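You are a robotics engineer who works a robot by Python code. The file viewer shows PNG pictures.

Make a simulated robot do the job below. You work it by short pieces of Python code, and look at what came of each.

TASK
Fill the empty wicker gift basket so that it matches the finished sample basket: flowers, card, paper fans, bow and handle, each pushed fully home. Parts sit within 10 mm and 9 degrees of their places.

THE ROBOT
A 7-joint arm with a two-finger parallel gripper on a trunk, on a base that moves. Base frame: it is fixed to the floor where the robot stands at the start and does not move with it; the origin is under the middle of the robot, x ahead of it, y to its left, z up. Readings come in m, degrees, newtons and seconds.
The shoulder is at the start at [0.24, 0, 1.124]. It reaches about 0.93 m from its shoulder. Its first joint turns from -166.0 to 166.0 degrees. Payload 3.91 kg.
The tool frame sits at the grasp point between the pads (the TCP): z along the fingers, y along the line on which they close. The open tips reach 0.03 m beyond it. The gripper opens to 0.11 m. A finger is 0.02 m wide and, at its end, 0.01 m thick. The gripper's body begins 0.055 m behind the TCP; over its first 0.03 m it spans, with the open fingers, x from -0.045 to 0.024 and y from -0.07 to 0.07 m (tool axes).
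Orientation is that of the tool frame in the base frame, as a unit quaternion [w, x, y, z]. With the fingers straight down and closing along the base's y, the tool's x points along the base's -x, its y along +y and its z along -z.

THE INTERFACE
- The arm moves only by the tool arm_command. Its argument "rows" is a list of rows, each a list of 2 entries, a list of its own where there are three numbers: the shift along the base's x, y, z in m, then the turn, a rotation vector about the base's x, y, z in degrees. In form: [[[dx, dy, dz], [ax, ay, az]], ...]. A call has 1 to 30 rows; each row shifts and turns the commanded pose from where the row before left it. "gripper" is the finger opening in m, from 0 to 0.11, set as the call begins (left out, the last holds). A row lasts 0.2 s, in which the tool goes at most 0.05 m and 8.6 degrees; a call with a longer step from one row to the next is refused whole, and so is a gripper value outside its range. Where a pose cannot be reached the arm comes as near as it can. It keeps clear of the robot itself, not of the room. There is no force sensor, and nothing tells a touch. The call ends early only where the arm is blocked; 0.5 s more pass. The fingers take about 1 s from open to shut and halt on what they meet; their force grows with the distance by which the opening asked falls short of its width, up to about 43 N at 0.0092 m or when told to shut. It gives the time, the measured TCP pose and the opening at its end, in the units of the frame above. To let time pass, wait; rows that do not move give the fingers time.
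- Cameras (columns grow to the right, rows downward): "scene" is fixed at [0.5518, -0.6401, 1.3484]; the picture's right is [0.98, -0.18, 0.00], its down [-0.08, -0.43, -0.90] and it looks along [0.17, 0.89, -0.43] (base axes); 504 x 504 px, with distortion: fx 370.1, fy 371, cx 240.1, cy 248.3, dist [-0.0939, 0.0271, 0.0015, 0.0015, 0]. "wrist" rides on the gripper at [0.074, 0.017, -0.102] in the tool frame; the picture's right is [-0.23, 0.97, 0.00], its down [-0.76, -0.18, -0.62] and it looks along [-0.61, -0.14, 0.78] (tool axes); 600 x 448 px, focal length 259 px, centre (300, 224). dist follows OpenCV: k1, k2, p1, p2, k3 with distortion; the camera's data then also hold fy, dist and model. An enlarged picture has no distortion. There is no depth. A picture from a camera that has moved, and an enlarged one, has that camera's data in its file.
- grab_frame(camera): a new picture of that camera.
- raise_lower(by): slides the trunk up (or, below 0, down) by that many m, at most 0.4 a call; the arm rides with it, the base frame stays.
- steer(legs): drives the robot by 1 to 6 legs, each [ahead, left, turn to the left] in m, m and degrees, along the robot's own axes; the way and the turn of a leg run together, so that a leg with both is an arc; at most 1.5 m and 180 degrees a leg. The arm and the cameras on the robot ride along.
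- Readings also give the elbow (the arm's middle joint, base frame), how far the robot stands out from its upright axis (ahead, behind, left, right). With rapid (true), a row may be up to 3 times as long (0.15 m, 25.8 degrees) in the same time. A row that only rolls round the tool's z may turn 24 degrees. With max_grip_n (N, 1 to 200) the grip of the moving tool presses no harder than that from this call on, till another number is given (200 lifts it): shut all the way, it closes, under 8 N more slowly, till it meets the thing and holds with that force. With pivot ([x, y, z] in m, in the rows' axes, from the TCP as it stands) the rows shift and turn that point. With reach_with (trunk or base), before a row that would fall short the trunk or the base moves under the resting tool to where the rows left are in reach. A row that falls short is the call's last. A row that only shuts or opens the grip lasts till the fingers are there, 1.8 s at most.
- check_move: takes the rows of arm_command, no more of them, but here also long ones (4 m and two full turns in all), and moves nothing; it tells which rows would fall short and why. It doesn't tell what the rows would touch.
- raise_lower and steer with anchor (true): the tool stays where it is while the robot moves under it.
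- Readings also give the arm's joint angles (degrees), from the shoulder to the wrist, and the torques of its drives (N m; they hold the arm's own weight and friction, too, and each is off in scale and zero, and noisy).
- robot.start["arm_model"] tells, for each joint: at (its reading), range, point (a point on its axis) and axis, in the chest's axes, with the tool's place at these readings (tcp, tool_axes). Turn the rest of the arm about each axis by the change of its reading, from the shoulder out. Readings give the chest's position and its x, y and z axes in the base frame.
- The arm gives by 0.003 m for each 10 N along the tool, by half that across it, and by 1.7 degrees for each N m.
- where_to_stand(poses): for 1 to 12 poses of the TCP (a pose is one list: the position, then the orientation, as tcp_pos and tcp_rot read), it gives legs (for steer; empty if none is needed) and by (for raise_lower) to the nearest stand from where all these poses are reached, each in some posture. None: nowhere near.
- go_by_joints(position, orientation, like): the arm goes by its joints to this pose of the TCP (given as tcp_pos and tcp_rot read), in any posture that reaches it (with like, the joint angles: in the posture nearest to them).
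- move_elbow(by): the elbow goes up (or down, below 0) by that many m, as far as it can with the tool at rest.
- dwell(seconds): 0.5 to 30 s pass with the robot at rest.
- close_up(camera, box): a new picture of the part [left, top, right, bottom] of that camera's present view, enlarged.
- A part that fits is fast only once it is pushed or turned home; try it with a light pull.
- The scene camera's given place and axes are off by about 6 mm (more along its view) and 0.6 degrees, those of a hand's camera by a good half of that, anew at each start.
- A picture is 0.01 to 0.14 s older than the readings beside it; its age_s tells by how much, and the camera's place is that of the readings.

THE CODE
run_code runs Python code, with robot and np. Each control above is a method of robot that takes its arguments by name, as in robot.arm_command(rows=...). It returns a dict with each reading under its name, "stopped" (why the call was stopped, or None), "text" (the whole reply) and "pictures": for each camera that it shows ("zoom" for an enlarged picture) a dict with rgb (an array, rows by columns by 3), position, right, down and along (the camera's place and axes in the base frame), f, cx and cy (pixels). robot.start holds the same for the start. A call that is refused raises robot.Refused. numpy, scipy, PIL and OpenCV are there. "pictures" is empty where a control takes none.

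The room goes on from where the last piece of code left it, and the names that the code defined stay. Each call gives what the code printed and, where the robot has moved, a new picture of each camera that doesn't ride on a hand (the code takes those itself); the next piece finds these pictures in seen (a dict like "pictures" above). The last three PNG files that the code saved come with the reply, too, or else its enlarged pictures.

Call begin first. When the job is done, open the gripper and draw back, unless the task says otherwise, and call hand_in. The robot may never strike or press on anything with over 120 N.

Request:
begin()

```text
The code runs in /workdir/runs/start0.
time_s: 0.0
tcp_pos: [0.5024, -0.1564, 1.2273]
tcp_rot: [0.0, 0.0, 1.0, 0.0]
finger_gap: 0.1103
joint angles: [-43.5, 120.0, 52.4, 117.4, -135.0, -103.8, -90.0]
joint torques: [0.09, 10.16, -5.06, -5.88, -0.18, -0.08, -0.13]
elbow: [0.4781, 0.1864, 1.3215]
trunk travel left (down, up): [-0.639, 0.043]
robot x, y, heading: [0.0016, -0.0008, 0.0]
stands out: [0.565, 0.34, 0.34, 0.34]
chest position: [0.1407, -0.0002, 1.125]
chest axes: [[1.0, 0.0, 0.0], [0.0, 1.0, 0.0], [0.0, 0.0, 1.0]]
at 0 s; pictures: scene
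```

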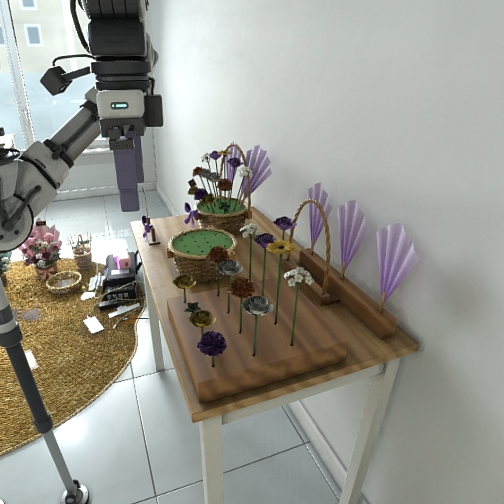

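```python
import numpy as np, cv2, json
from PIL import Image
print({k:v for k,v in robot.start.items() if k not in ('pictures',)})
r=robot.grab_frame(camera='wrist')
p=r['pictures']['wrist']; print({k:v for k,v in p.items() if k!='rgb'})
Image.fromarray(p['rgb']).save('w0.png')
r=robot.close_up(camera='scene',box=[130,120,430,420]); p=r['pictures']['zoom']; print(p['rgb'].shape,{k:v for k,v in p.items() if k!='rgb'})
Image.fromarray(p['rgb']).save('z0.png')
r=robot.close_up(camera='scene',box=[135,135,285,285]); p=r['pictures']['zoom']
Image.fromarray(p['rgb']).save('z1.png')
```

```text
{'stopped': None, 'text': 'time_s: 0.0\ntcp_pos: [0.5024, -0.1564, 1.2273]\ntcp_rot: [0.0, 0.0, 1.0, 0.0]\nfinger_gap: 0.1103\njoint angles: [-43.5, 120.0, 52.4, 117.4, -135.0, -103.8, -90.0]\njoint torques: [0.09, 10.16, -5.06, -5.88, -0.18, -0.08, -0.13]\nelbow: [0.4781, 0.1864, 1.3215]\ntrunk travel left (down, up): [-0.639, 0.043]\nrobot x, y, heading: [0.0016, -0.0008, 0.0]\nstands out: [0.565, 0.34, 0.34, 0.34]\nchest position: [0.1407, -0.0002, 1.125]\nchest axes: [[1.0, 0.0, 0.0], [0.0, 1.0, 0.0], [0.0, 0.0, 1.0]]', 'time_s': 0.0, 'tcp_pos': [0.5024, -0.1564, 1.2273], 'tcp_rot': [0.0, 0.0, 1.0, 0.0], 'finger_gap': 0.1103, 'joint angles': [-43.5, 120.0, 52.4, 117.4, -135.0, -103.8, -90.0], 'joint torques': [0.09, 10.16, -5.06, -5.88, -0.18, -0.08, -0.13], 'elbow': [0.4781, 0.1864, 1.3215], 'trunk travel left (down, up)': [-0.639, 0.043], 'robot x, y, heading': [0.0016, -0.0008, 0.0], 'stands out': [0.565, 0.34, 0.34, 0.34], 'chest position': [0.1407, -0.0002, 1.125], 'chest axes': [[1.0, 0.0, 0.0], [0.0, 1.0, 0.0], [0.0, 0.0, 1.0]], 'arm_model': {'at': [-43.52, 119.95, 52.4, 117.4, -134.98, -103.81, -90.02], 'range': [[-164.0, 164.0], [-66.0, 124.0], [-147.0, 147.0], [2.0, 147.0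], [-164.0, 164.0], [-115.0, 115.0], [-172.0, 172.0]], 'point': [[0.1, 0.0, 0.1], [0.1, 0.0, 0.0], [0.1679, 0.0644, 0.0539], [0.3376, 0.1871, 0.1984], [0.3625, 0.0812, 0.2502], [0.3623, -0.1564, 0.3088], [0.3623, -0.1565, 0.2388]], 'axis': [[0.0, 0.0, -1.0], [0.6886, -0.7251, 0.0], [0.6283, 0.5966, 0.4993], [0.707, -0.17, -0.6865], [-0.0008, -0.9709, 0.2395], [-1.0, 0.0008, -0.0004], [0.0004, -0.0008, -1.0]], 'slides': [False, False, False, False, False, False, False], 'tcp': [0.3624, -0.1566, 0.1038], 'tool_axes': [[-1.0, 0.0004, -0.0004], [0.0004, 1.0, -0.0008], [0.0004, -0.0008, -1.0]]}}
{'position': array([ 0.4277, -0.1377,  1.3298]), 'right': array([ 0.2275,  0.9737, -0.0018]), 'down': array([ 0.7606, -0.1765,  0.6248]), 'along': array([ 0.6081, -0.1436, -0.7808]), 'f': 258.9, 'cx': 300.0, 'cy': 224.0, 'age_s': 0.026}
(504, 504, 3) {'position': array([ 0.5518, -0.6401,  1.3484]), 'right': array([ 0.9829, -0.1844,  0.    ]), 'down': array([-0.0802, -0.4273, -0.9005]), 'along': array([ 0.166 ,  0.8851, -0.4348]), 'f': 600.9, 'cx': 183.9, 'cy': 215.3, 'age_s': 0.042}
at 0 s; pictures: w0.png, z0.png, z1.png
```

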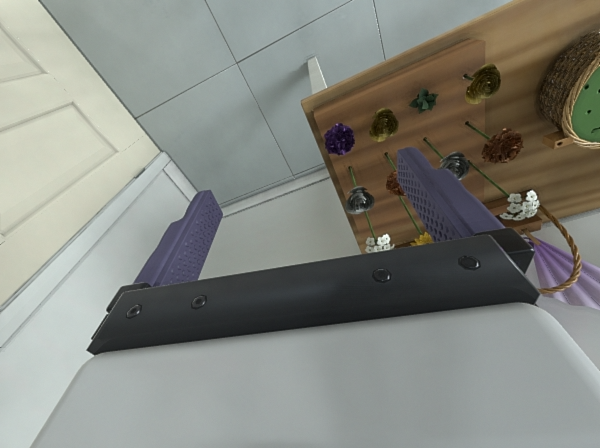

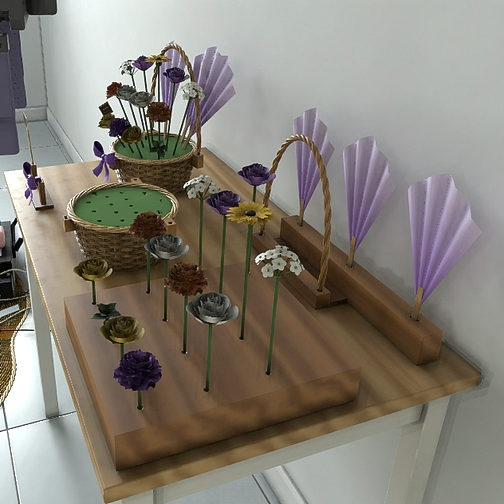

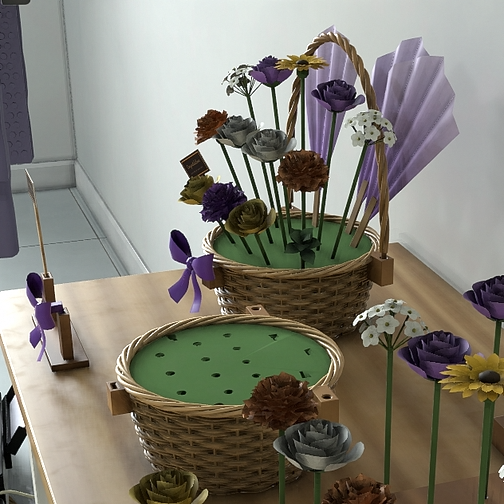

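```python
import os, pickle
from scipy.spatial.transform import Rotation as Rot
from PIL import ImageDraw
np.set_printoptions(precision=4,suppress=True,linewidth=150)
PICS={}
S=dict(robot.start)
def q2R(q): return Rot.from_quat([q[1],q[2],q[3],q[0]]).as_matrix()
def R2q(R):
    q=Rot.from_matrix(R).as_quat(); return [float(q[3]),float(q[0]),float(q[1]),float(q[2])]
def upd(r):
    for k,v in r.items():
        if k!='pictures': S[k]=v
    return r
def pose(): return np.array(S['tcp_pos']), q2R(S['tcp_rot'])
def snap(name,cam='wrist',box=None,save=True):
    if box is None:
        r=robot.grab_frame(camera=cam); p=r['pictures'][cam]
    else:
        r=robot.close_up(camera=cam,box=[int(b) for b in box]); p=r['pictures']['zoom']
    p=dict(p); p['cam']=cam; p['tcp']=pose(); p['box']=box
    PICS[name]=p
    if save: Image.fromarray(p['rgb']).save(name+'.png')
    return p
def camR(p): return np.array([p['right'],p['down'],p['along']]).T
def ray(p,uv):
    if isinstance(p,str): p=PICS[p]
    fy=p.get('fy',p['f'])
    if p.get('dist') is not None:
        K=np.array([[p['f'],0,p['cx']],[0,fy,p['cy']],[0,0,1]])
        x=cv2.undistortPoints(np.array([[uv]],float),K,np.array(p['dist'],float))[0,0]
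    else: x=[(uv[0]-p['cx'])/p['f'],(uv[1]-p['cy'])/fy]
    d=camR(p)@np.array([x[0],x[1],1.]); return np.array(p['position']),d/np.linalg.norm(d)
def proj(p,X):
    if isinstance(p,str): p=PICS[p]
    X=np.atleast_2d(np.array(X,float)); c=(X-np.array(p['position']))@camR(p)
    fy=p.get('fy',p['f'])
    if p.get('dist') is not None:
        K=np.array([[p['f'],0,p['cx']],[0,fy,p['cy']],[0,0,1]])
        return cv2.projectPoints(c,np.zeros(3),np.zeros(3),K,np.array(p['dist'],float))[0][:,0]
    return np.stack([p['f']*c[:,0]/c[:,2]+p['cx'],fy*c[:,1]/c[:,2]+p['cy']],1)
def tri(*obs):
    A=np.zeros((3,3));b=np.zeros(3);rs=[]
    for n,uv in obs:
        o,d=ray(n,uv);M=np.eye(3)-np.outer(d,d);A+=M;b+=M@o;rs.append((o,M))
    X=np.linalg.solve(A,b); return X,np.array([np.linalg.norm(M@(X-o)) for o,M in rs])
def onz(n,uv,z):
    o,d=ray(n,uv); return o+d*(z-o[2])/d[2]
snap('w0',save=False); snap('s0','scene',save=False); snap('z0','scene',[130,120,430,420],save=False)
print({k:v for k,v in PICS['s0'].items() if k!='rgb'})
for nm,a,b in [('table corner',(301,100),(107,502)),('carn purple',(339,138),(138,368)),('white',(378,244),(279,260)),('white2',(522,203),(203,185)),('gold',(483,80),(93,268)),('handle',(578,265),(300,137))]:
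    print(nm,tri(('w0',a),('z0',b)))
```

```text
{'position': array([ 0.5518, -0.6401,  1.3484]), 'right': array([ 0.9829, -0.1844,  0.    ]), 'down': array([-0.0802, -0.4273, -0.9005]), 'along': array([ 0.166 ,  0.8851, -0.4348]), 'f': 370.1, 'cx': 240.1, 'cy': 248.3, 'fy': 371.0, 'dist': array([-0.0939,  0.0271,  0.0015,  0.0015,  0.    ]), 'model': 'radial', 'age_s': 0.042, 'cam': 'scene', 'tcp': (array([ 0.5024, -0.1564,  1.2273]), array([[-1.,  0.,  0.],
       [ 0.,  1.,  0.],
       [ 0.,  0., -1.]])), 'box': None}
table corner (array([ 0.554 , -0.1667,  0.7682]), array([0.0009, 0.0009]))
carn purple (array([ 0.5976, -0.1107,  0.9031]), array([0.0016, 0.0016]))
white (array([ 0.7652, -0.075 ,  1.0003]), array([0.0049, 0.0049]))
white2 (array([0.7228, 0.1406, 1.0065]), array([0.0056, 0.0056]))
gold (array([0.5582, 0.1012, 0.912 ]), array([0.0026, 0.0026]))
handle (array([0.9244, 0.3018, 1.0023]), array([0.0178, 0.0178]))
at 0 s; pictures: 007_zoom.png
```

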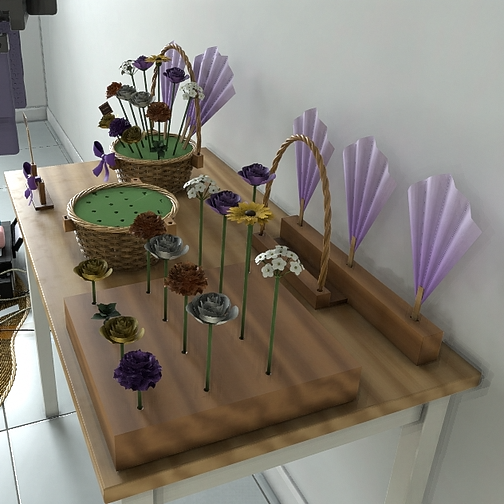

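```python
for nm,uv,z in [('near L',(192,420),.768),('near R',(420,348),.768),('far L',(131,221),.768),('far R',(256,208),.768),('basket c',(202,241),.87),('sample c',(221,206),.87),('bow base',(154,243),.768),('fanblock near',(385,337),.768),('handle base',(328,303),.768)]:
    print(nm,onz('s0',uv,z))
def rows_to(p1,R1,p0=None,R0=None,step=0.04,ang=7.0,nmin=1):
    if p0 is None: p0,R0=CMD
    d=np.array(p1)-p0; rv=Rot.from_matrix(R1@R0.T).as_rotvec(degrees=True)
    n=max(nmin,int(np.ceil(np.linalg.norm(d)/step-1e-9)),int(np.ceil(np.linalg.norm(rv)/ang-1e-9)))
    return [[list(map(float,d/n)),list(map(float,rv/n))] for i in range(n)]
CMD=[np.array(S['tcp_pos']),q2R(S['tcp_rot'])]
def show():
    print('t',S['time_s'],'tcp',S['tcp_pos'],S['tcp_rot'],'gap',S['finger_gap'],'q',S['joint angles'],'elbow',S['elbow'],'base',S['robot x, y, heading'],'trunk',S['trunk travel left (down, up)'],'stopped',S['stopped'])
def Rz(a): return Rot.from_euler('z',a,degrees=True).as_matrix()
def Ry(a): return Rot.from_euler('y',a,degrees=True).as_matrix()
def Rx(a): return Rot.from_euler('x',a,degrees=True).as_matrix()
Rdown=q2R([0,0,1,0])
r=robot.check_move(rows=[[[0,0.2,0],[0,0,0]],[[0,0.2,0],[0,0,0]],[[0,0.2,0],[0,0,0]],[[0,0.2,0],[0,0,0]]]); print(r)
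```

```text
near L [ 0.5501 -0.1621  0.768 ]
near R [ 1.0905 -0.0656  0.768 ]
far L [0.3612 0.8937 0.768 ]
far R [0.9257 0.9515 0.768 ]
basket c [0.6278 0.4067 0.87  ]
sample c [0.731  0.7198 0.87  ]
bow base [0.4652 0.6457 0.768 ]
fanblock near [ 1.0294 -0.0115  0.768 ]
handle base [0.949  0.1542 0.768 ]
{'stopped': None, 'text': "would fall short: row 4 (row 4: the arm would meet the robot's body; short by 0.148 m and 0.0 degrees; no clear posture reaches the last pose from here; it does with the base 0.0 m ahead and 0.2 to the left; it does with the tool turned by [30.0, 0.0, 0.0] degrees about the base axes; with reach_with the robot looks for a place from which the rows are in reach)", 'would fall short': "row 4 (row 4: the arm would meet the robot's body; short by 0.148 m and 0.0 degrees; no clear posture reaches the last pose from here; it does with the base 0.0 m ahead and 0.2 to the left; it does with the tool turned by [30.0, 0.0, 0.0] degrees about the base axes; with reach_with the robot looks for a place from which the rows are in reach)", 'pictures': {}}
at 0 s; pictures: scene
```

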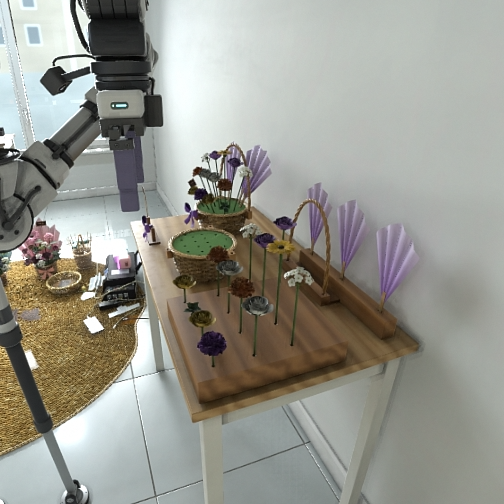

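```python
def cmd(rows,**kw):
    global CMD
    out=None
    for i in range(0,len(rows),30):
        rr=rows[i:i+30]
        r=upd(robot.arm_command(rows=rr,**kw)); out=r
        p,R=CMD
        for d,a in rr:
            p=p+np.array(d); R=Rot.from_rotvec(a,degrees=True).as_matrix()@R
        CMD=[p,R]
        pm,Rm=pose()
        e=np.linalg.norm(pm-p); ea=np.degrees(Rot.from_matrix(Rm@R.T).magnitude())
        if r['stopped'] or e>0.006 or ea>3:
            print('!! stopped',r['stopped'],'err',pm-p,ea); print(r['text'])
            CMD=[pm,Rm]
            raise RuntimeError('move problem')
    return out
def err():
    pm,Rm=pose(); return (pm-CMD[0])*1000, Rot.from_matrix(Rm@CMD[1].T).as_rotvec(degrees=True)
def move(p,R=None,step=0.04,ang=7.0,check=True,**kw):
    if R is None: R=CMD[1]
    rows=rows_to(np.array(p,float),R,step=step,ang=ang)
    if check and len(rows)<=30:
        c=robot.check_move(rows=rows)
        if 'would fall short' in c and c['would fall short'] and not str(c['would fall short']).startswith('no'):
            print(c['text']); raise RuntimeError('unreachable')
    return cmd(rows,**kw)
print(robot.check_move(rows=[[[0,0.02,0],[0,0,0]]]))
r=move([0.55,0.0,1.227],Rz(10)@Rdown,check=False); print(r['text'],r['pictures'].keys(),err())
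snap('w1')
r=move([0.6,0.2,1.227],Rz(10)@Rdown,check=False); show(); print(err())
snap('w2')
r=move([0.56,0.38,1.227],Rz(10)@Rdown,check=False); show(); print(err())
snap('w3')
```

```text
{'stopped': None, 'text': 'every row is in reach', 'every row is in reach': '', 'pictures': {}}
time_s: 1.5
tcp_pos: [0.5492, 0.0012, 1.2274]
tcp_rot: [0.0, -0.089, 0.996, -0.002]
finger_gap: 0.1103
joint angles: [-65.7, 110.4, 49.0, 117.1, -129.9, -112.6, -77.6]
joint torques: [0.48, 12.43, -5.2, -4.73, -0.09, -0.19, -0.16]
elbow: [0.3983, 0.2881, 1.2696]
joints allow a turn about the tool's z of: [250.0, -30.0]
trunk travel left (down, up): [-0.639, 0.043]
robot x, y, heading: [0.0016, -0.0008, 0.0]
stands out: [0.596, 0.34, 0.355, 0.34]
chest position: [0.1409, -0.0002, 1.1251]
chest axes: [[1.0, -0.0001, -0.0002], [0.0001, 1.0, 0.0], [0.0002, 0.0, 1.0]] dict_keys([]) (array([-0.8,  1.2,  0.4]), array([-0.2283, -0.02  ,  0.2125]))
t 3.1 tcp [0.5977, 0.2022, 1.228] [0.0, -0.088, 0.996, -0.002] gap 0.1103 q [-85.8, 112.4, 60.0, 100.5, -120.0, -112.5, -37.0] elbow [0.2962, 0.3225, 1.2778] base [0.0016, -0.0008, 0.0] trunk [-0.639, 0.043] stopped None
(array([-2.3,  2.2,  1. ]), array([-0.2283, -0.02  ,  0.0983]))
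t 4.6 tcp [0.5584, 0.3818, 1.228] [0.0, -0.089, 0.996, -0.002] gap 0.1103 q [-95.9, 111.6, 66.1, 83.4, -111.1, -114.5, -7.0] elbow [0.2389, 0.3321, 1.2707] base [0.0016, -0.0008, 0.0] trunk [-0.639, 0.043] stopped None
(array([-1.6,  1.8,  1. ]), array([-0.2283, -0.02  ,  0.2125]))
at 5 s; pictures: scene, w1.png, w2.png, w3.png
```

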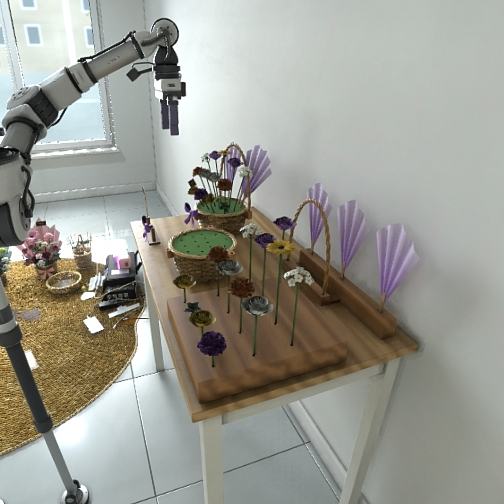

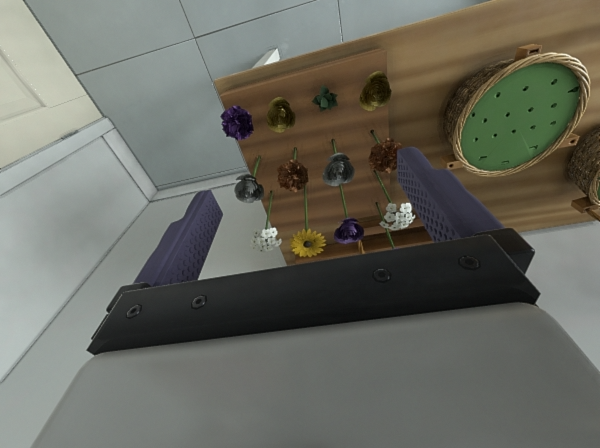

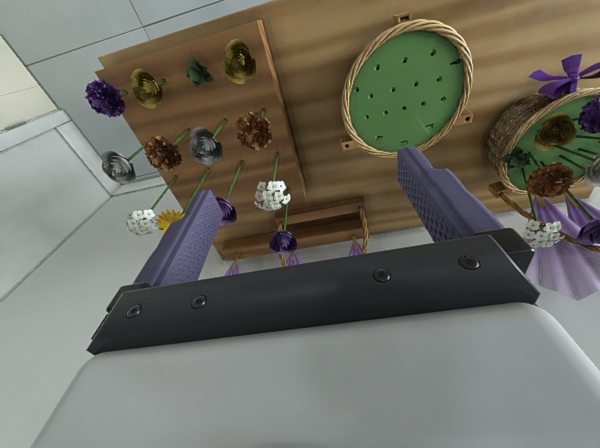

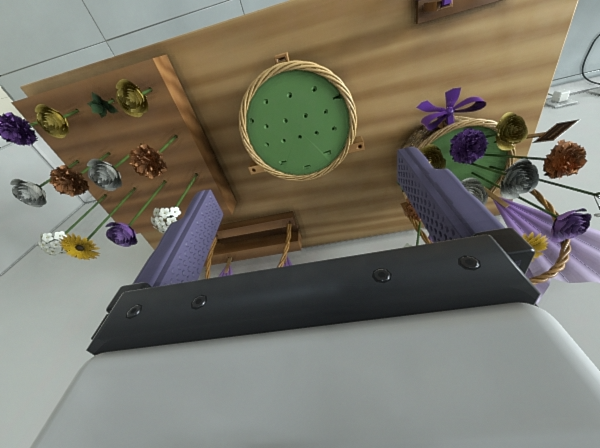

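```python
snap('w3b','wrist',[225,45,375,195]); snap('w3s','wrist',[400,70,600,290]); snap('s1','scene',[180,135,280,235])
for n in ['w3b','w3s','s1']: print(PICS[n]['rgb'].shape,{k:v for k,v in PICS[n].items() if k not in('rgb','tcp')})
```

```text
(448, 600, 3) {'position': array([0.4818, 0.3854, 1.3286]), 'right': array([ 0.054 ,  0.9985, -0.0064]), 'down': array([ 0.7802, -0.0382,  0.6243]), 'along': array([ 0.6232, -0.0387, -0.7812]), 'f': 773.2, 'cx': 300.0, 'cy': 534.6, 'age_s': 0.035, 'cam': 'wrist', 'box': [225, 45, 375, 195]}
(448, 600, 3) {'position': array([0.4818, 0.3854, 1.3286]), 'right': array([ 0.054 ,  0.9985, -0.0064]), 'down': array([ 0.7802, -0.0382,  0.6243]), 'along': array([ 0.6232, -0.0387, -0.7812]), 'f': 527.2, 'cx': -10.9, 'cy': 313.6, 'age_s': 0.035, 'cam': 'wrist', 'box': [400, 70, 600, 290]}
(504, 504, 3) {'position': array([ 0.5518, -0.6401,  1.3484]), 'right': array([ 0.9829, -0.1844,  0.    ]), 'down': array([-0.0802, -0.4273, -0.9005]), 'along': array([ 0.166 ,  0.8851, -0.4348]), 'f': 1842.1, 'cx': 303.4, 'cy': 569.8, 'age_s': 0.018, 'cam': 'scene', 'box': [180, 135, 280, 235]}
at 5 s; pictures: w3b.png, w3s.png, s1.png
```

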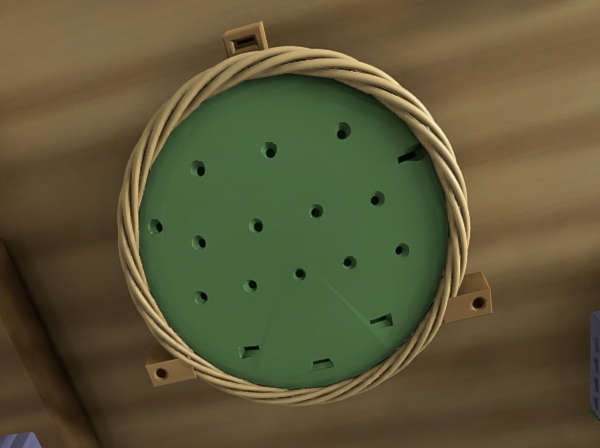

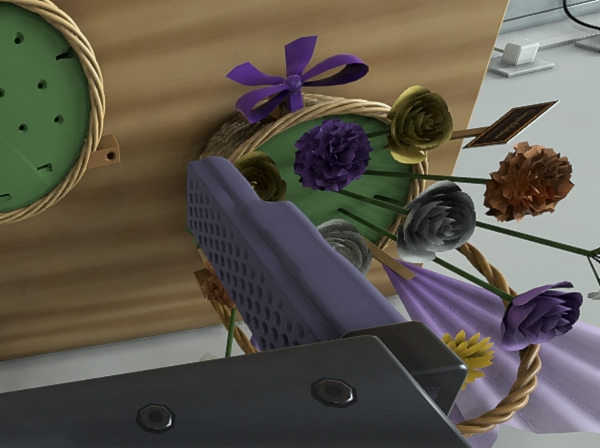

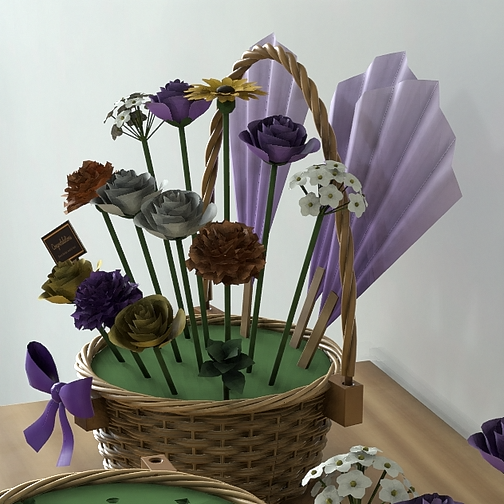

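```python
AM=robot.start['arm_model']
AX=np.array(AM['axis'],float); AX/=np.linalg.norm(AX,axis=1)[:,None]; PT=np.array(AM['point'],float); Q0=np.array(AM['at']); RNG=np.array(AM['range'])
T0p=np.array(AM['tcp']); T0R=Rot.from_matrix(np.array(AM['tool_axes']).T).as_matrix()
def rod(a,t):
    K=np.array([[0,-a[2],a[1]],[a[2],0,-a[0]],[-a[1],a[0],0]]); return np.eye(3)+np.sin(t)*K+(1-np.cos(t))*K@K
def chest():
    return np.array(S['chest position']),np.array(S['chest axes']).T
def fk(q,ch=None):
    if ch is None: ch=chest()
    t,R=ch[0].copy(),ch[1].copy(); pts=[];axs=[]
    for i in range(7):
        pts.append(R@PT[i]+t); axs.append(R@AX[i])
        Ri=rod(AX[i],np.radians(q[i]-Q0[i])); ti=PT[i]-Ri@PT[i]
        t=R@ti+t; R=R@Ri
    return R@T0p+t,R@T0R,np.array(pts),np.array(axs)
def ik(p,R,q0,ch=None,it=80,mar=3):
    q=np.array(q0,float)
    for k in range(it):
        pp,RR,pts,axs=fk(q,ch)
        e=np.r_[p-pp,0.3*Rot.from_matrix(R@RR.T).as_rotvec()]
        if np.linalg.norm(e)<3e-4: return q,True
        J=np.r_[np.cross(axs,pp-pts).T,0.3*axs.T]
        act=np.ones(7,bool)
        for _ in range(3):
            Ja=J*act; dq=np.degrees(Ja.T@np.linalg.solve(Ja@Ja.T+1e-4*np.eye(6),e))
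            bad=((q<=RNG[:,0]+mar+1e-6)&(dq<0))|((q>=RNG[:,1]-mar-1e-6)&(dq>0))
            if not bad.any(): break
            act&=~bad
        m=np.abs(dq).max()
        if m>20: dq*=20/m
        q=np.clip(q+dq,RNG[:,0]+mar,RNG[:,1]-mar)
    return q,False
print(fk(S['joint angles'])[:3],S['tcp_pos'],S['elbow'])
print(fk(np.zeros(7))[:4])
r=upd(robot.steer(legs=[[-0.03,0.36,0]])); print(r['text']); CMD=list(pose())
```

```text
(array([0.5591, 0.3809, 1.2276]), array([[-0.9843, -0.1764,  0.0022],
       [-0.1764,  0.9843, -0.005 ],
       [-0.0012, -0.0053, -1.    ]]), array([[ 0.2407, -0.0005,  1.2255],
       [ 0.2407, -0.0005,  1.1255],
       [ 0.2304,  0.0994,  1.1652],
       [ 0.2389,  0.3305,  1.2714],
       [ 0.3364,  0.3692,  1.3307],
       [ 0.5585,  0.382 ,  1.4326],
       [ 0.5587,  0.3816,  1.3626]])) [0.5584, 0.3818, 1.228] [0.2389, 0.3321, 1.2707]
(array([ 0.2407, -0.0006,  0.2006]), array([[-1.    , -0.    ,  0.    ],
       [-0.    ,  1.    , -0.0002],
       [-0.    , -0.0002, -1.    ]]), array([[ 0.2407, -0.0005,  1.2255],
       [ 0.2407, -0.0005,  1.1255],
       [ 0.2407, -0.0006,  1.0175],
       [ 0.2759, -0.0005,  0.7655],
       [ 0.2406, -0.0005,  0.6503],
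       [ 0.2406, -0.0006,  0.4056],
       [ 0.2407, -0.0006,  0.3356]]), array([[ 0.    ,  0.    , -1.    ],
       [ 0.    , -1.    ,  0.    ],
       [ 0.0001, -0.0001, -1.    ],
       [-0.    , -1.    ,  0.    ],
       [ 0.    , -0.0001, -1.    ],
       [-0.    , -1.    ,  0.0002],
       [ 0.    , -0.0002, -1.    ]]))
time_s: 7.7
tcp_pos: [0.521, 0.7441, 1.2267]
tcp_rot: [0.001, -0.094, 0.996, -0.001]
finger_gap: 0.1103
joint angles: [-95.9, 111.6, 66.1, 83.7, -111.0, -114.5, -7.1]
joint torques: [0.45, 17.36, -6.86, -3.09, -0.17, -0.1, -0.11]
elbow: [0.2009, 0.6874, 1.2703]
trunk travel left (down, up): [-0.64, 0.042]
robot x, y, heading: [-0.0299, 0.3593, 0.7]
stands out: [0.605, 0.34, 0.452, 0.34]
chest position: [0.1074, 0.3574, 1.1252]
chest axes: [[0.9999, 0.0128, 0.0005], [-0.0128, 0.9999, -0.0011], [-0.0005, 0.001, 1.0]]
at 8 s; pictures: scene
```

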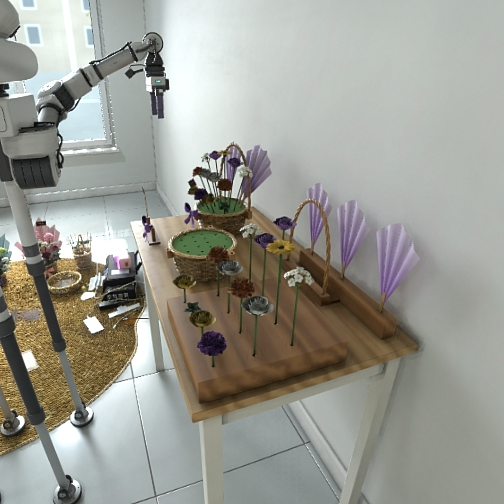

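```python
def move(p,R=None,step=0.04,ang=7.0,check=True,**kw):
    if R is None: R=CMD[1]
    rows=rows_to(np.array(p,float),R,step=step,ang=ang)
    if check and len(rows)<=30:
        c=robot.check_move(rows=rows)
        if 'every row is in reach' not in c['text']:
            print(c['text']); raise RuntimeError('unreachable')
    return cmd(rows,**kw)
def rest(t=0.5): return upd(robot.dwell(seconds=t))
rest(1.0); show(); print(S['chest position'],S['chest axes'])
rest(1.0); show(); print(S['chest position'],S['chest axes'])
CMD=list(pose())
snap('w4')
move([0.66,0.72,1.227],Rz(10)@Rdown); show(); print(err()); rest(); print(err()); snap('w5')
snap('w5z','wrist',[190,30,430,230])
```

```text
t 8.7 tcp [0.5227, 0.7418, 1.2274] [0.001, -0.094, 0.996, 0.0] gap 0.1103 q [-95.9, 111.6, 66.1, 83.7, -111.0, -114.5, -7.1] elbow [0.2009, 0.6874, 1.2703] base [-0.0299, 0.3588, 0.7] trunk [-0.64, 0.042] stopped None
[0.1077, 0.3574, 1.1263] [[0.9999, 0.0127, 0.0], [-0.0127, 0.9999, 0.0], [0.0, 0.0, 1.0]]
t 9.7 tcp [0.5227, 0.7418, 1.2274] [0.001, -0.094, 0.996, 0.0] gap 0.1103 q [-95.9, 111.6, 66.1, 83.7, -111.0, -114.5, -7.1] elbow [0.2009, 0.6874, 1.2703] base [-0.0299, 0.3588, 0.7] trunk [-0.64, 0.042] stopped None
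[0.1077, 0.3575, 1.1263] [[0.9999, 0.0127, 0.0], [-0.0127, 0.9999, 0.0], [0.0, 0.0, 1.0]]
t 11.1 tcp [0.6588, 0.7202, 1.2278] [0.0, -0.09, 0.996, -0.003] gap 0.1103 q [-72.2, 113.9, 75.0, 61.8, -105.8, -113.6, -5.7] elbow [0.335, 0.6577, 1.2791] base [-0.0299, 0.3588, 0.7] trunk [-0.64, 0.042] stopped None
(array([-1.2,  0.2,  0.8]), array([-0.3424, -0.03  ,  0.3266]))
(array([-0.6, -0.6,  0.3]), array([-0.3325, -0.1441,  0.3266]))
at 12 s; pictures: scene, w4.png, w5.png, w5z.png
```

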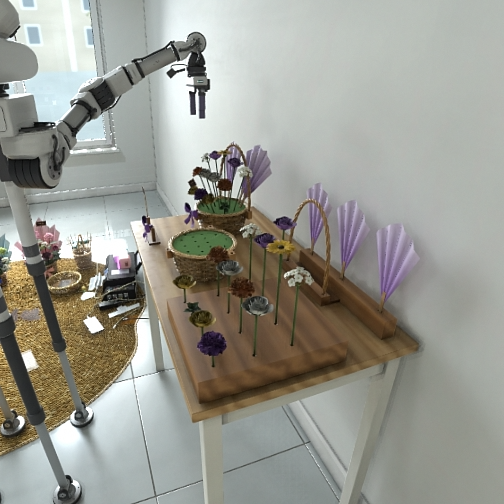

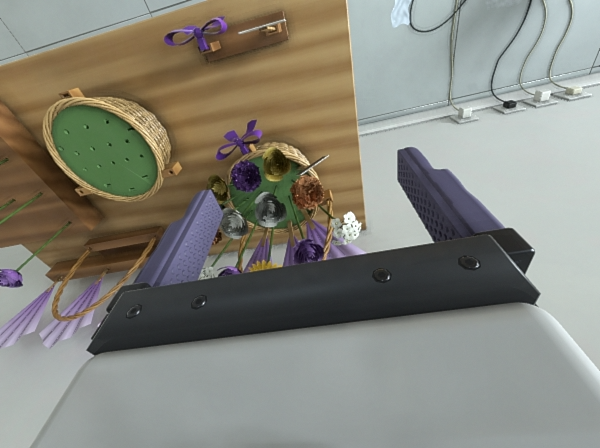

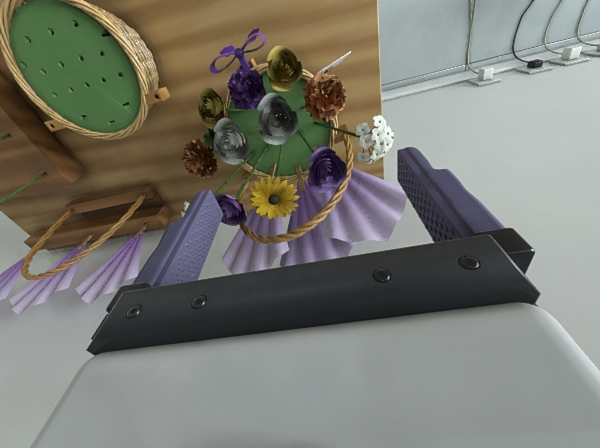

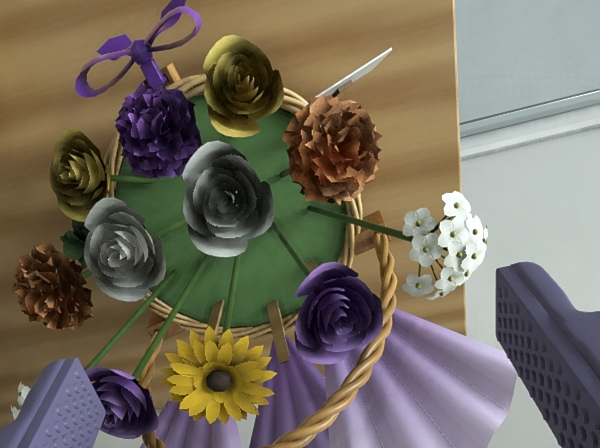

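```python
import time
def hires(name,box=(0,0,600,300),k=3,cam='wrist',save=True):
    base=robot.grab_frame(camera=cam)['pictures'][cam]
    H,W=base['rgb'].shape[:2]
    f0=base['f']; 
    l,t,r_,b=box
    f=f0*k; cx=(base['cx']-l)*k; cy=(base['cy']-t)*k
    ow,oh=int((r_-l)*k),int((b-t)*k)
    out=np.zeros((oh,ow,3),np.float32); wt=np.zeros((oh,ow),np.float32)
    tw,th=W/k,H/k
    nx=max(1,int(np.ceil((r_-l)/tw-1e-6))); ny=max(1,int(np.ceil((b-t)/th-1e-6)))
    for ix in range(nx):
        for iy in range(ny):
            x0=l+(0 if nx==1 else ix*((r_-l)-tw)/(nx-1)); y0=t+(0 if ny==1 else iy*((b-t)-th)/(ny-1))
            z=robot.close_up(camera=cam,box=[int(round(x0)),int(round(y0)),min(W,int(round(x0+tw))),min(H,int(round(y0+th)))])['pictures']['zoom']
            s=f/z['f']
            # pixel centres at +0.5
            M=np.array([[s,0,cx-s*z['cx']+0.5*s-0.5],[0,s,cy-s*z['cy']+0.5*s-0.5]])
            im=cv2.warpAffine(z['rgb'].astype(np.float32),M,(ow,oh),flags=cv2.INTER_LINEAR,borderMode=cv2.BORDER_CONSTANT)
            m=cv2.warpAffine(np.ones((H,W),np.float32),M,(ow,oh),flags=cv2.INTER_LINEAR,borderMode=cv2.BORDER_CONSTANT)
            out+=im; wt+=m
    rgb=np.clip(out/np.maximum(wt,1e-3)[...,None],0,255).astype(np.uint8)
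    p=dict(rgb=rgb,position=z['position'],right=z['right'],down=z['down'],along=z['along'],f=f,cx=cx-0.5,cy=cy-0.5,cam=cam,tcp=pose(),box=box)
    PICS[name]=p
    if save: Image.fromarray(rgb).save(name+'.png')
    return p
t=time.time(); hires('A0'); print(time.time()-t); rest(); show()
```

```text
11.372440099716187
t 12.1 tcp [0.6593, 0.7194, 1.2273] [0.001, -0.09, 0.996, -0.003] gap 0.1103 q [-72.1, 113.9, 75.0, 61.7, -105.7, -113.5, -5.7] elbow [0.3359, 0.6592, 1.2782] base [-0.0299, 0.3588, 0.7] trunk [-0.64, 0.042] stopped None
at 12 s; pictures: scene, A0.png
```

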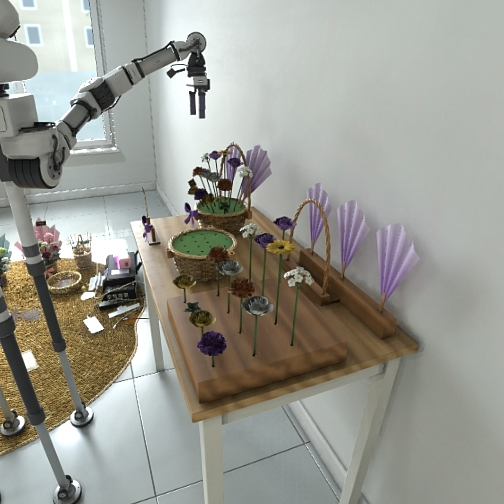

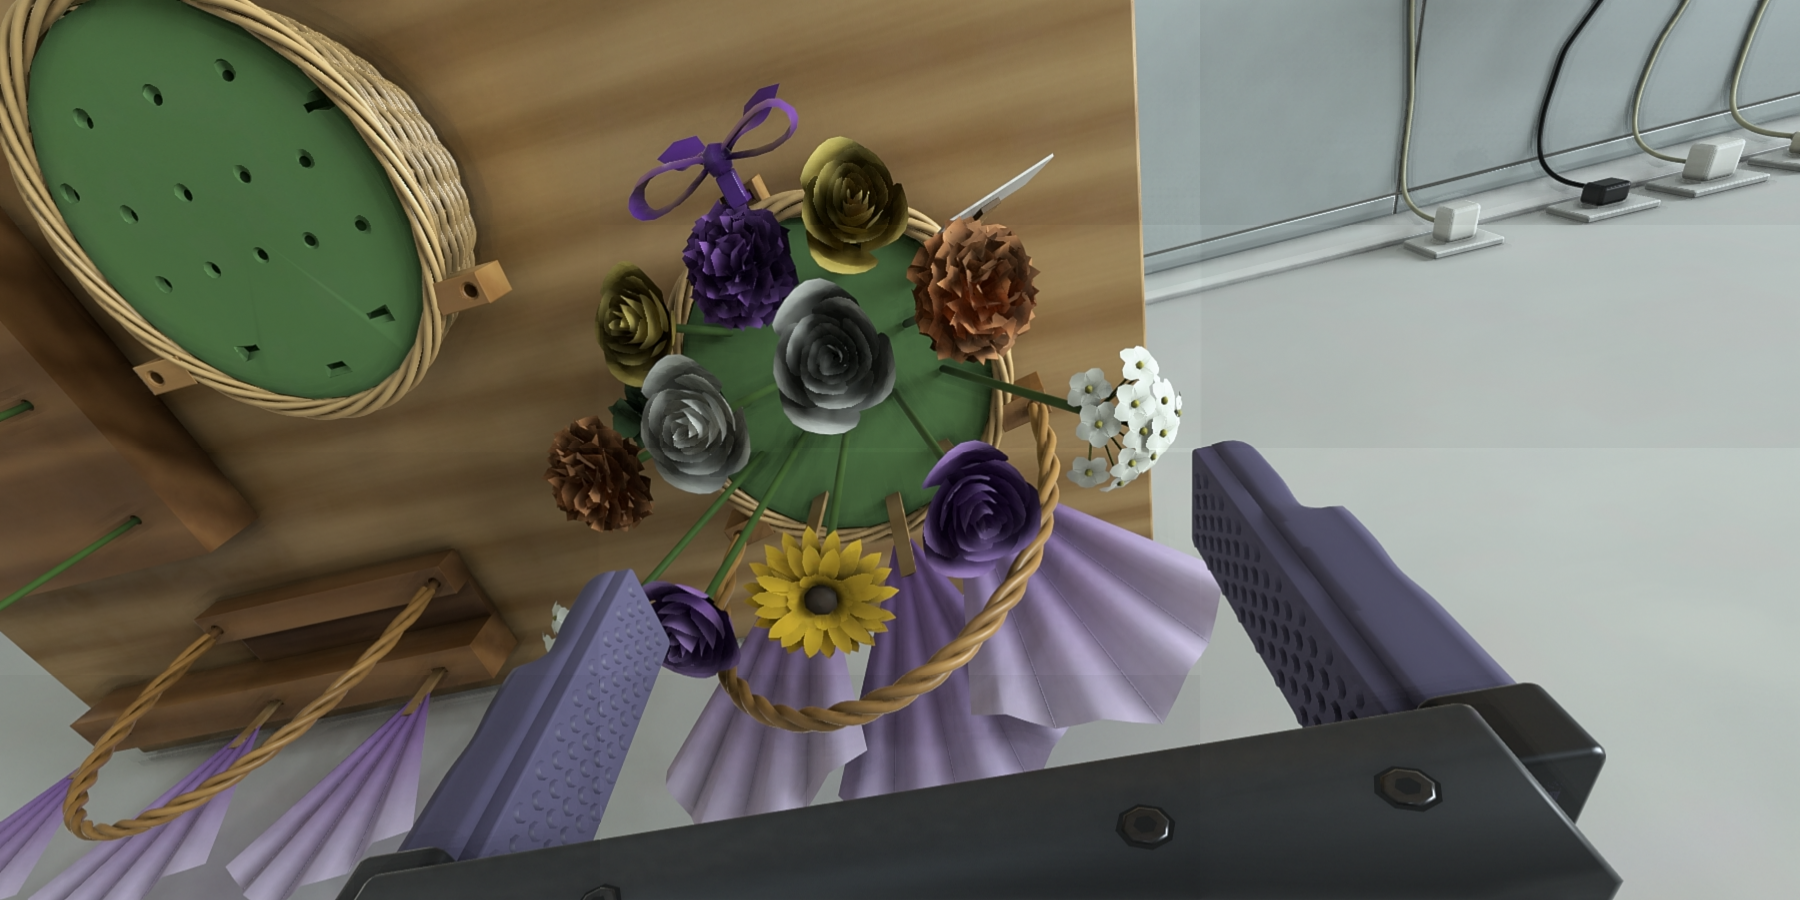

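```python
def Rup(yaw,pitch,roll=0):
    y,p=np.radians([yaw,pitch])
    z=np.array([np.cos(p)*np.cos(y),np.cos(p)*np.sin(y),-np.sin(p)]); x=np.array([np.sin(p)*np.cos(y),np.sin(p)*np.sin(y),np.cos(p)])
    return np.array([x,np.cross(z,x),z]).T@Rz(roll)
def chest_at(x,y,h,z=1.126):
    R=Rz(h); return np.array([x,y,z])+R@np.array([0.1385,0,0]),R
rng=np.random.default_rng(0)
def iks(p,R,ch=None,n=30):
    out=[]
    for i in range(n):
        q0=rng.uniform(RNG[:,0],RNG[:,1])*0.8; q0[1]=rng.uniform(60,120); q0[3]=rng.uniform(40,130)
        q,ok=ik(np.array(p),R,q0,ch)
        if ok:
            m=np.minimum(q-RNG[:,0],RNG[:,1]-q).min(); out.append((m,q,fk(q,ch)[2][3]))
    out.sort(key=lambda t:-t[0]); return out
ch=chest_at(-0.2,0.3,0)
for p,R in [([0.63,0.4,0.97],Rup(5,40)),([0.57,0.4,0.92],Rup(5,5)),([0.74,-0.08,0.95],Rup(10,40)),([0.58,-0.1,0.86],Rup(10,15))]:
    print(p)
    for m,q,e in iks(p,R,ch)[:8]: print('  ',round(m),q.round(0),e.round(2))
for nm,uv in [('bow sock',(246,40)),('hR',(160,372)),('hL',(478,302))]: print(nm,onz('w3b',uv,0.875))
```

```text
[0.63, 0.4, 0.97]
   32 [-69.  92.  95. 115. -44. -58. 113.] [0.2  0.62 1.14]
   32 [-69.  83.  89. 115. -42. -64. 120.] [0.2  0.62 1.08]
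   32 [-66.  62.  75. 115. -35. -77. 138.] [0.2  0.58 0.96]
   32 [-69.  77.  85. 115. -41. -68. 125.] [0.2  0.61 1.05]
   26 [  46.   98.  -99.  115. -137.   63.   82.] [0.31 0.07 1.17]
   26 [ 46.  98. -99. 115.  43. -63. -98.] [0.31 0.07 1.17]
   24 [  45.  100. -100.  115.   43.  -61.  -97.] [0.31 0.07 1.18]
   20 [  44.  104. -103.  115. -136.   58.   87.] [0.31 0.08 1.21]
[0.57, 0.4, 0.92]
   20 [  68.   41. -104.  127.  -29.  -57. -116.] [0.16 0.1  0.85]
   20 [  58.   64. -111.  127.  -28.  -68.  -92.] [0.23 0.05 0.96]
   20 [  55.   72. -114.  127.  -26.  -72.  -84.] [0.26 0.04 1.  ]
   20 [  49.   83. -119.  127.  -23.  -77.  -72.] [0.29 0.05 1.06]
   20 [  46.   88. -122.  127.  -21.  -79.  -66.] [0.31 0.06 1.1 ]
   20 [-83.  71. 114. 127.  28. -54.  86.] [0.11 0.63 0.99]
   20 [-97.  39. 104. 127.  15. -40. 129.] [0.05 0.52 0.84]
   20 [-79.  81. 118. 127.  29. -59.  74.] [0.14 0.64 1.05]
[0.74, -0.08, 0.95]
   47 [  57.   71.  -55.   49. -103.   57.  -32.] [0.25 0.02 1.03]
   39 [ 12.  83.  84.  50. -32. -76. 103.] [0.38 0.19 1.09]
   38 [ 61.  86. -90.  49. -68.  42. -34.] [0.24 0.   1.1 ]
   37 [ 61.  87. -92.  50. -65.  41. -34.] [0.24 0.   1.11]
   37 [ 30.  62.  17.  50.  23. -78. 130.] [0.32 0.13 0.99]
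   36 [ 61.  88. -95.  49. -62.  40. -35.] [0.24 0.   1.11]
   35 [ 61.  89. -96.  49. -60.  40. -36.] [0.24 0.   1.11]
   34 [ 61.  90. -99.  50. -57.  39. -36.] [0.24 0.   1.12]
[0.58, -0.1, 0.86]
   67 [ 88.  41. -59.  80. -90.  46. -56.] [0.08 0.05 0.87]
   65 [ 85.  38. -52.  80. -94.  50. -56.] [0.09 0.07 0.86]
   51 [  63.   30.  -17.   80. -109.   64.  -60.] [0.14 0.12 0.83]
   50 [  62.   29.  -15.   80. -110.   65.  -60.] [0.14 0.12 0.83]
   50 [ 95.  69. -97.  80. -35.  21. -80.] [ 0.05 -0.04  0.99]
   47 [  94.   71. -100.   80.  -27.   20.  -86.] [ 0.05 -0.04  1.  ]
   45 [  94.   73. -102.   81.  -20.   19.  -90.] [ 0.05 -0.04  1.01]
   29 [ 19.  38.  52.  81.  44. -86. 106.] [0.26 0.2  0.85]
bow sock [0.5281 0.3531 0.875 ]
hR [0.7055 0.2801 0.875 ]
hL [0.6692 0.4801 0.875 ]
at 12 s; pictures: none, as the robot has not moved
```

```python
move([0.55,0.72,1.235]); 
upd(robot.steer(legs=[[-0.17,0.0,0]])); rest(1.0); CMD=list(pose()); show()
q,ok=ik(np.array([0.40,0.62,1.23]),Rup(10,15),[-80,90,90,110,-20,-60,110]); print(q,ok)
def gbj(p,R,like):
    global CMD
    r=upd(robot.go_by_joints(position=[float(v) for v in p],orientation=R2q(R),like=[float(v) for v in like]))
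    if r['stopped']: print(r['text'])
    rest(); CMD=[np.array(p,float),R]; show(); print(err())
gbj([0.40,0.62,1.23],Rup(10,15),q)
snap('w6')
```

```text
t 16.6 tcp [0.3774, 0.7216, 1.2341] [0.001, -0.091, 0.996, -0.003] gap 0.1103 q [-91.2, 112.1, 65.7, 81.9, -111.0, -115.4, -10.0] elbow [0.0557, 0.6852, 1.2721] base [-0.2046, 0.355, 0.8] trunk [-0.639, 0.044] stopped None
[-126.1925  104.2993   63.5827  137.5631  -69.3912  -33.0281  128.1813] True
Traceback (most recent call last):
  File "code10", line 10, in <module>
    gbj([0.40,0.62,1.23],Rup(10,15),q)
    ~~~^^^^^^^^^^^^^^^^^^^^^^^^^^^^^^^
  File "code10", line 7, in gbj
    r=upd(robot.go_by_joints(position=[float(v) for v in p],orientation=R2q(R),like=[float(v) for v in like]))
          ~~~~~~~~~~~~~~~~~~^^^^^^^^^^^^^^^^^^^^^^^^^^^^^^^^^^^^^^^^^^^^^^^^^^^^^^^^^^^^^^^^^^^^^^^^^^^^^^^^^
Refused: it found no way there; nothing moved
at 17 s; pictures: scene
```

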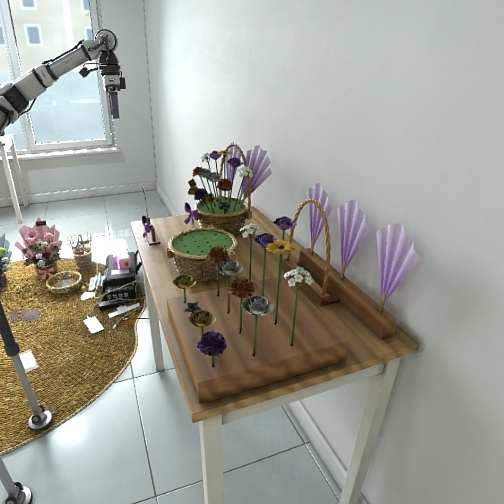

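```python
def path_rows(wps,step=0.04,ang=7.0):
    p,R=CMD; rows=[]
    for p1,R1 in wps:
        if R1 is None: R1=R
        rows+=rows_to(np.array(p1,float),R1,p,R,step,ang); p,R=np.array(p1,float),R1
    return rows
def chk(wps):
    return robot.check_move(rows=path_rows(wps,step=0.15,ang=25))['text']
for wps in ([([0.50,0.62,1.23],Rup(10,50,180))],
            [([0.50,0.62,1.23],Rup(10,50,180)),([0.50,0.62,1.23],Rup(10,50,-90)),([0.50,0.62,1.23],Rup(10,30,0))],
            [([0.50,0.62,1.23],Rup(10,50,180)),([0.50,0.62,1.23],Rup(10,50,90)),([0.50,0.62,1.23],Rup(10,30,0))]):
    print(chk(wps))
    q=np.array(S['joint angles']);p,R=CMD
    for d,a in path_rows(wps):
        p=p+d;R=Rot.from_rotvec(a,degrees=True).as_matrix()@R; q,ok=ik(p,R,q,mar=0)
    print(q,ok)
```

```text
every row is in reach
[-90.1386 104.6299  59.8288 106.1584 -92.7208 -79.4027 -31.7063] True
every row is in reach
[-98.0147  99.1187  61.0344 119.0505 -77.0149 -61.1608 140.1101] True
would fall short: row 10 (row 10: joint 6, 7 at its end (1 is at the shoulder); short by 0.002 m and 17.0 degrees; another posture of the arm reaches the last pose; with reach_with the robot looks for a place from which the rows are in reach)
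[ -32.7179   57.2568   -5.5872  119.1082  -23.3202 -115.     -172.    ] False
at 17 s; pictures: scene
```

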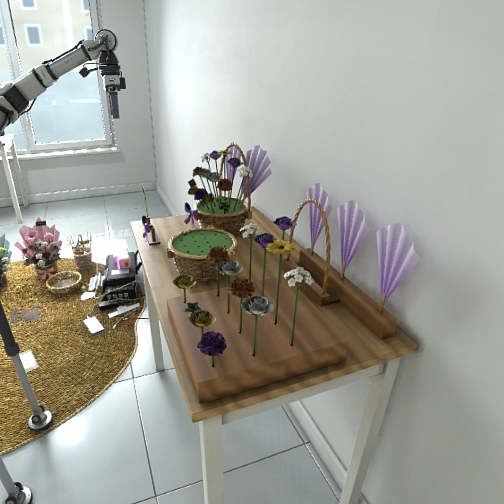

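```python
def go(wps,step=0.04,ang=7.0,check=True,settle=True,**kw):
    if check:
        t=chk(wps)
        if 'every row is in reach' not in t: print(t); raise RuntimeError('unreachable')
    cmd(path_rows(wps,step,ang),**kw)
    if settle: rest()
go([([0.50,0.62,1.23],Rup(10,50,180)),([0.50,0.62,1.23],Rup(10,50,-90)),([0.50,0.62,1.23],Rup(10,30,0))]); show(); print(err())
go([([0.52,0.66,1.16],Rup(10,15))]); show(); print(err())
hires('A1');
```

```text
t 25.2 tcp [0.5003, 0.6191, 1.2309] [-0.043, 0.863, 0.077, 0.497] gap 0.1103 q [-97.9, 99.1, 61.0, 119.0, -77.1, -61.3, 140.0] elbow [0.012, 0.7114, 1.2007] base [-0.2046, 0.355, 0.8] trunk [-0.639, 0.044] stopped None
(array([ 0.3, -0.9,  0.9]), array([-0.1548,  0.1113,  0.1205]))
t 26.7 tcp [0.5206, 0.6585, 1.1595] [-0.053, 0.79, 0.069, 0.607] gap 0.1103 q [-100.7, 82.5, 71.1, 123.4, -50.3, -46.5, 137.6] elbow [-0.0024, 0.7162, 1.0898] base [-0.2046, 0.355, 0.8] trunk [-0.639, 0.044] stopped None
(array([ 0.6, -1.5, -0.5]), array([ 0.0114, -0.0731, -0.0178]))
at 27 s; pictures: scene, A1.png
```

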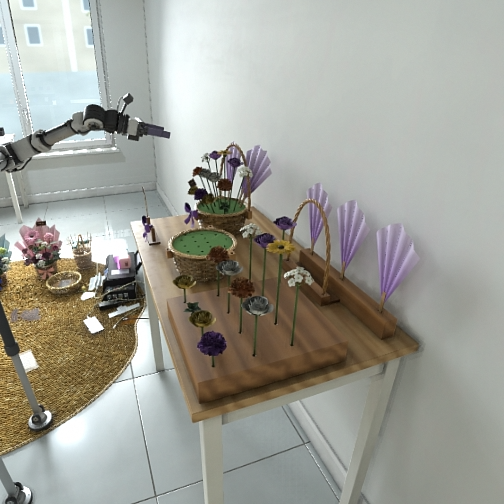

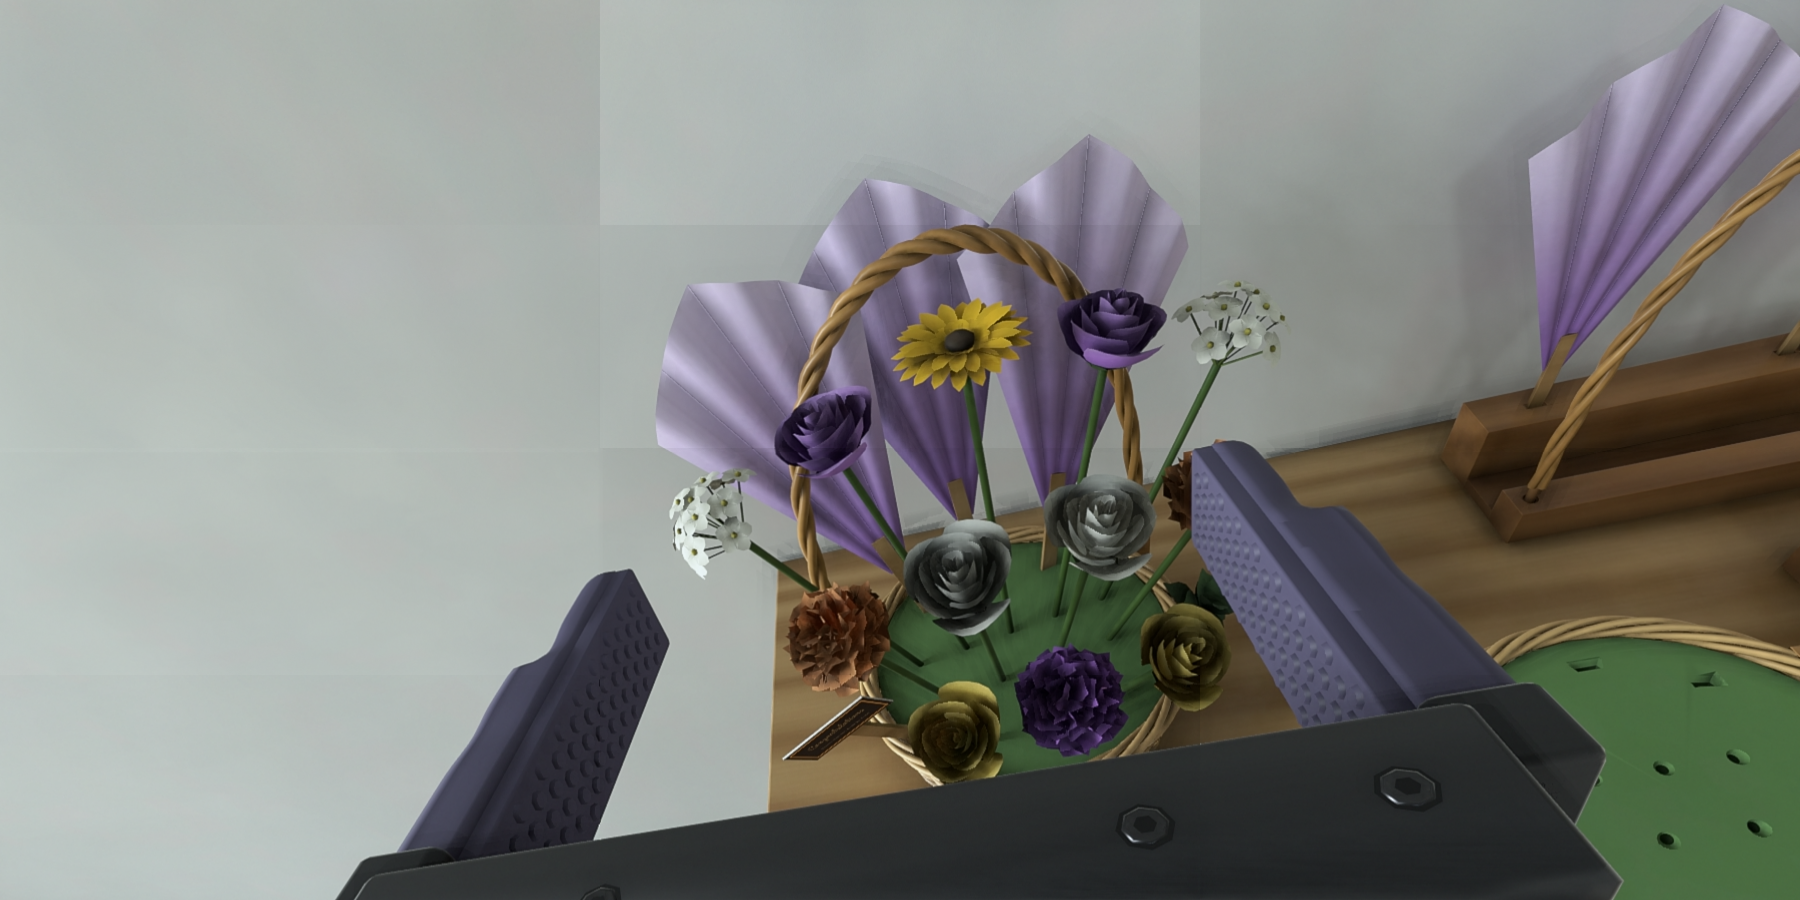

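```python
print(tri(('w4',(262,25)),('s0',(144,189))))
go([([0.53,0.74,1.06],Rup(-5,10))]); show(); hires('A2',(100,0,500,300))
go([([0.54,0.85,1.06],Rup(-30,10))]); show(); hires('A3',(100,0,500,300))
go([([0.50,0.65,1.08],Rup(10,10)),([0.60,0.50,1.02],Rup(50,10))]); show(); hires('A4',(100,0,500,300));
```

```text
(array([0.4481, 0.7046, 0.9604]), array([0.0022, 0.0022]))
t 28.7 tcp [0.5314, 0.7392, 1.0593] [0.03, 0.765, -0.035, 0.642] gap 0.1103 q [-100.3, 110.6, 111.6, 104.4, -73.1, 17.4, 149.6] elbow [0.0019, 0.6989, 1.2372] base [-0.2046, 0.355, 0.8] trunk [-0.639, 0.044] stopped None
t 31.8 tcp [0.5403, 0.8485, 1.0593] [0.168, 0.74, -0.201, 0.619] gap 0.1103 q [-85.4, 92.2, 100.4, 51.4, -0.2, 65.1, 92.7] elbow [0.0959, 0.7167, 1.1345] base [-0.2046, 0.355, 0.8] trunk [-0.639, 0.044] stopped None
t 35.2 tcp [0.5987, 0.4978, 1.0176] [-0.268, 0.695, 0.325, 0.583] gap 0.1103 q [-56.2, 85.8, 98.2, 116.9, -5.2, -108.8, 80.3] elbow [0.2609, 0.6384, 1.0937] base [-0.2046, 0.355, 0.8] trunk [-0.639, 0.044] stopped None
at 35 s; pictures: scene, A2.png, A3.png, A4.png
```

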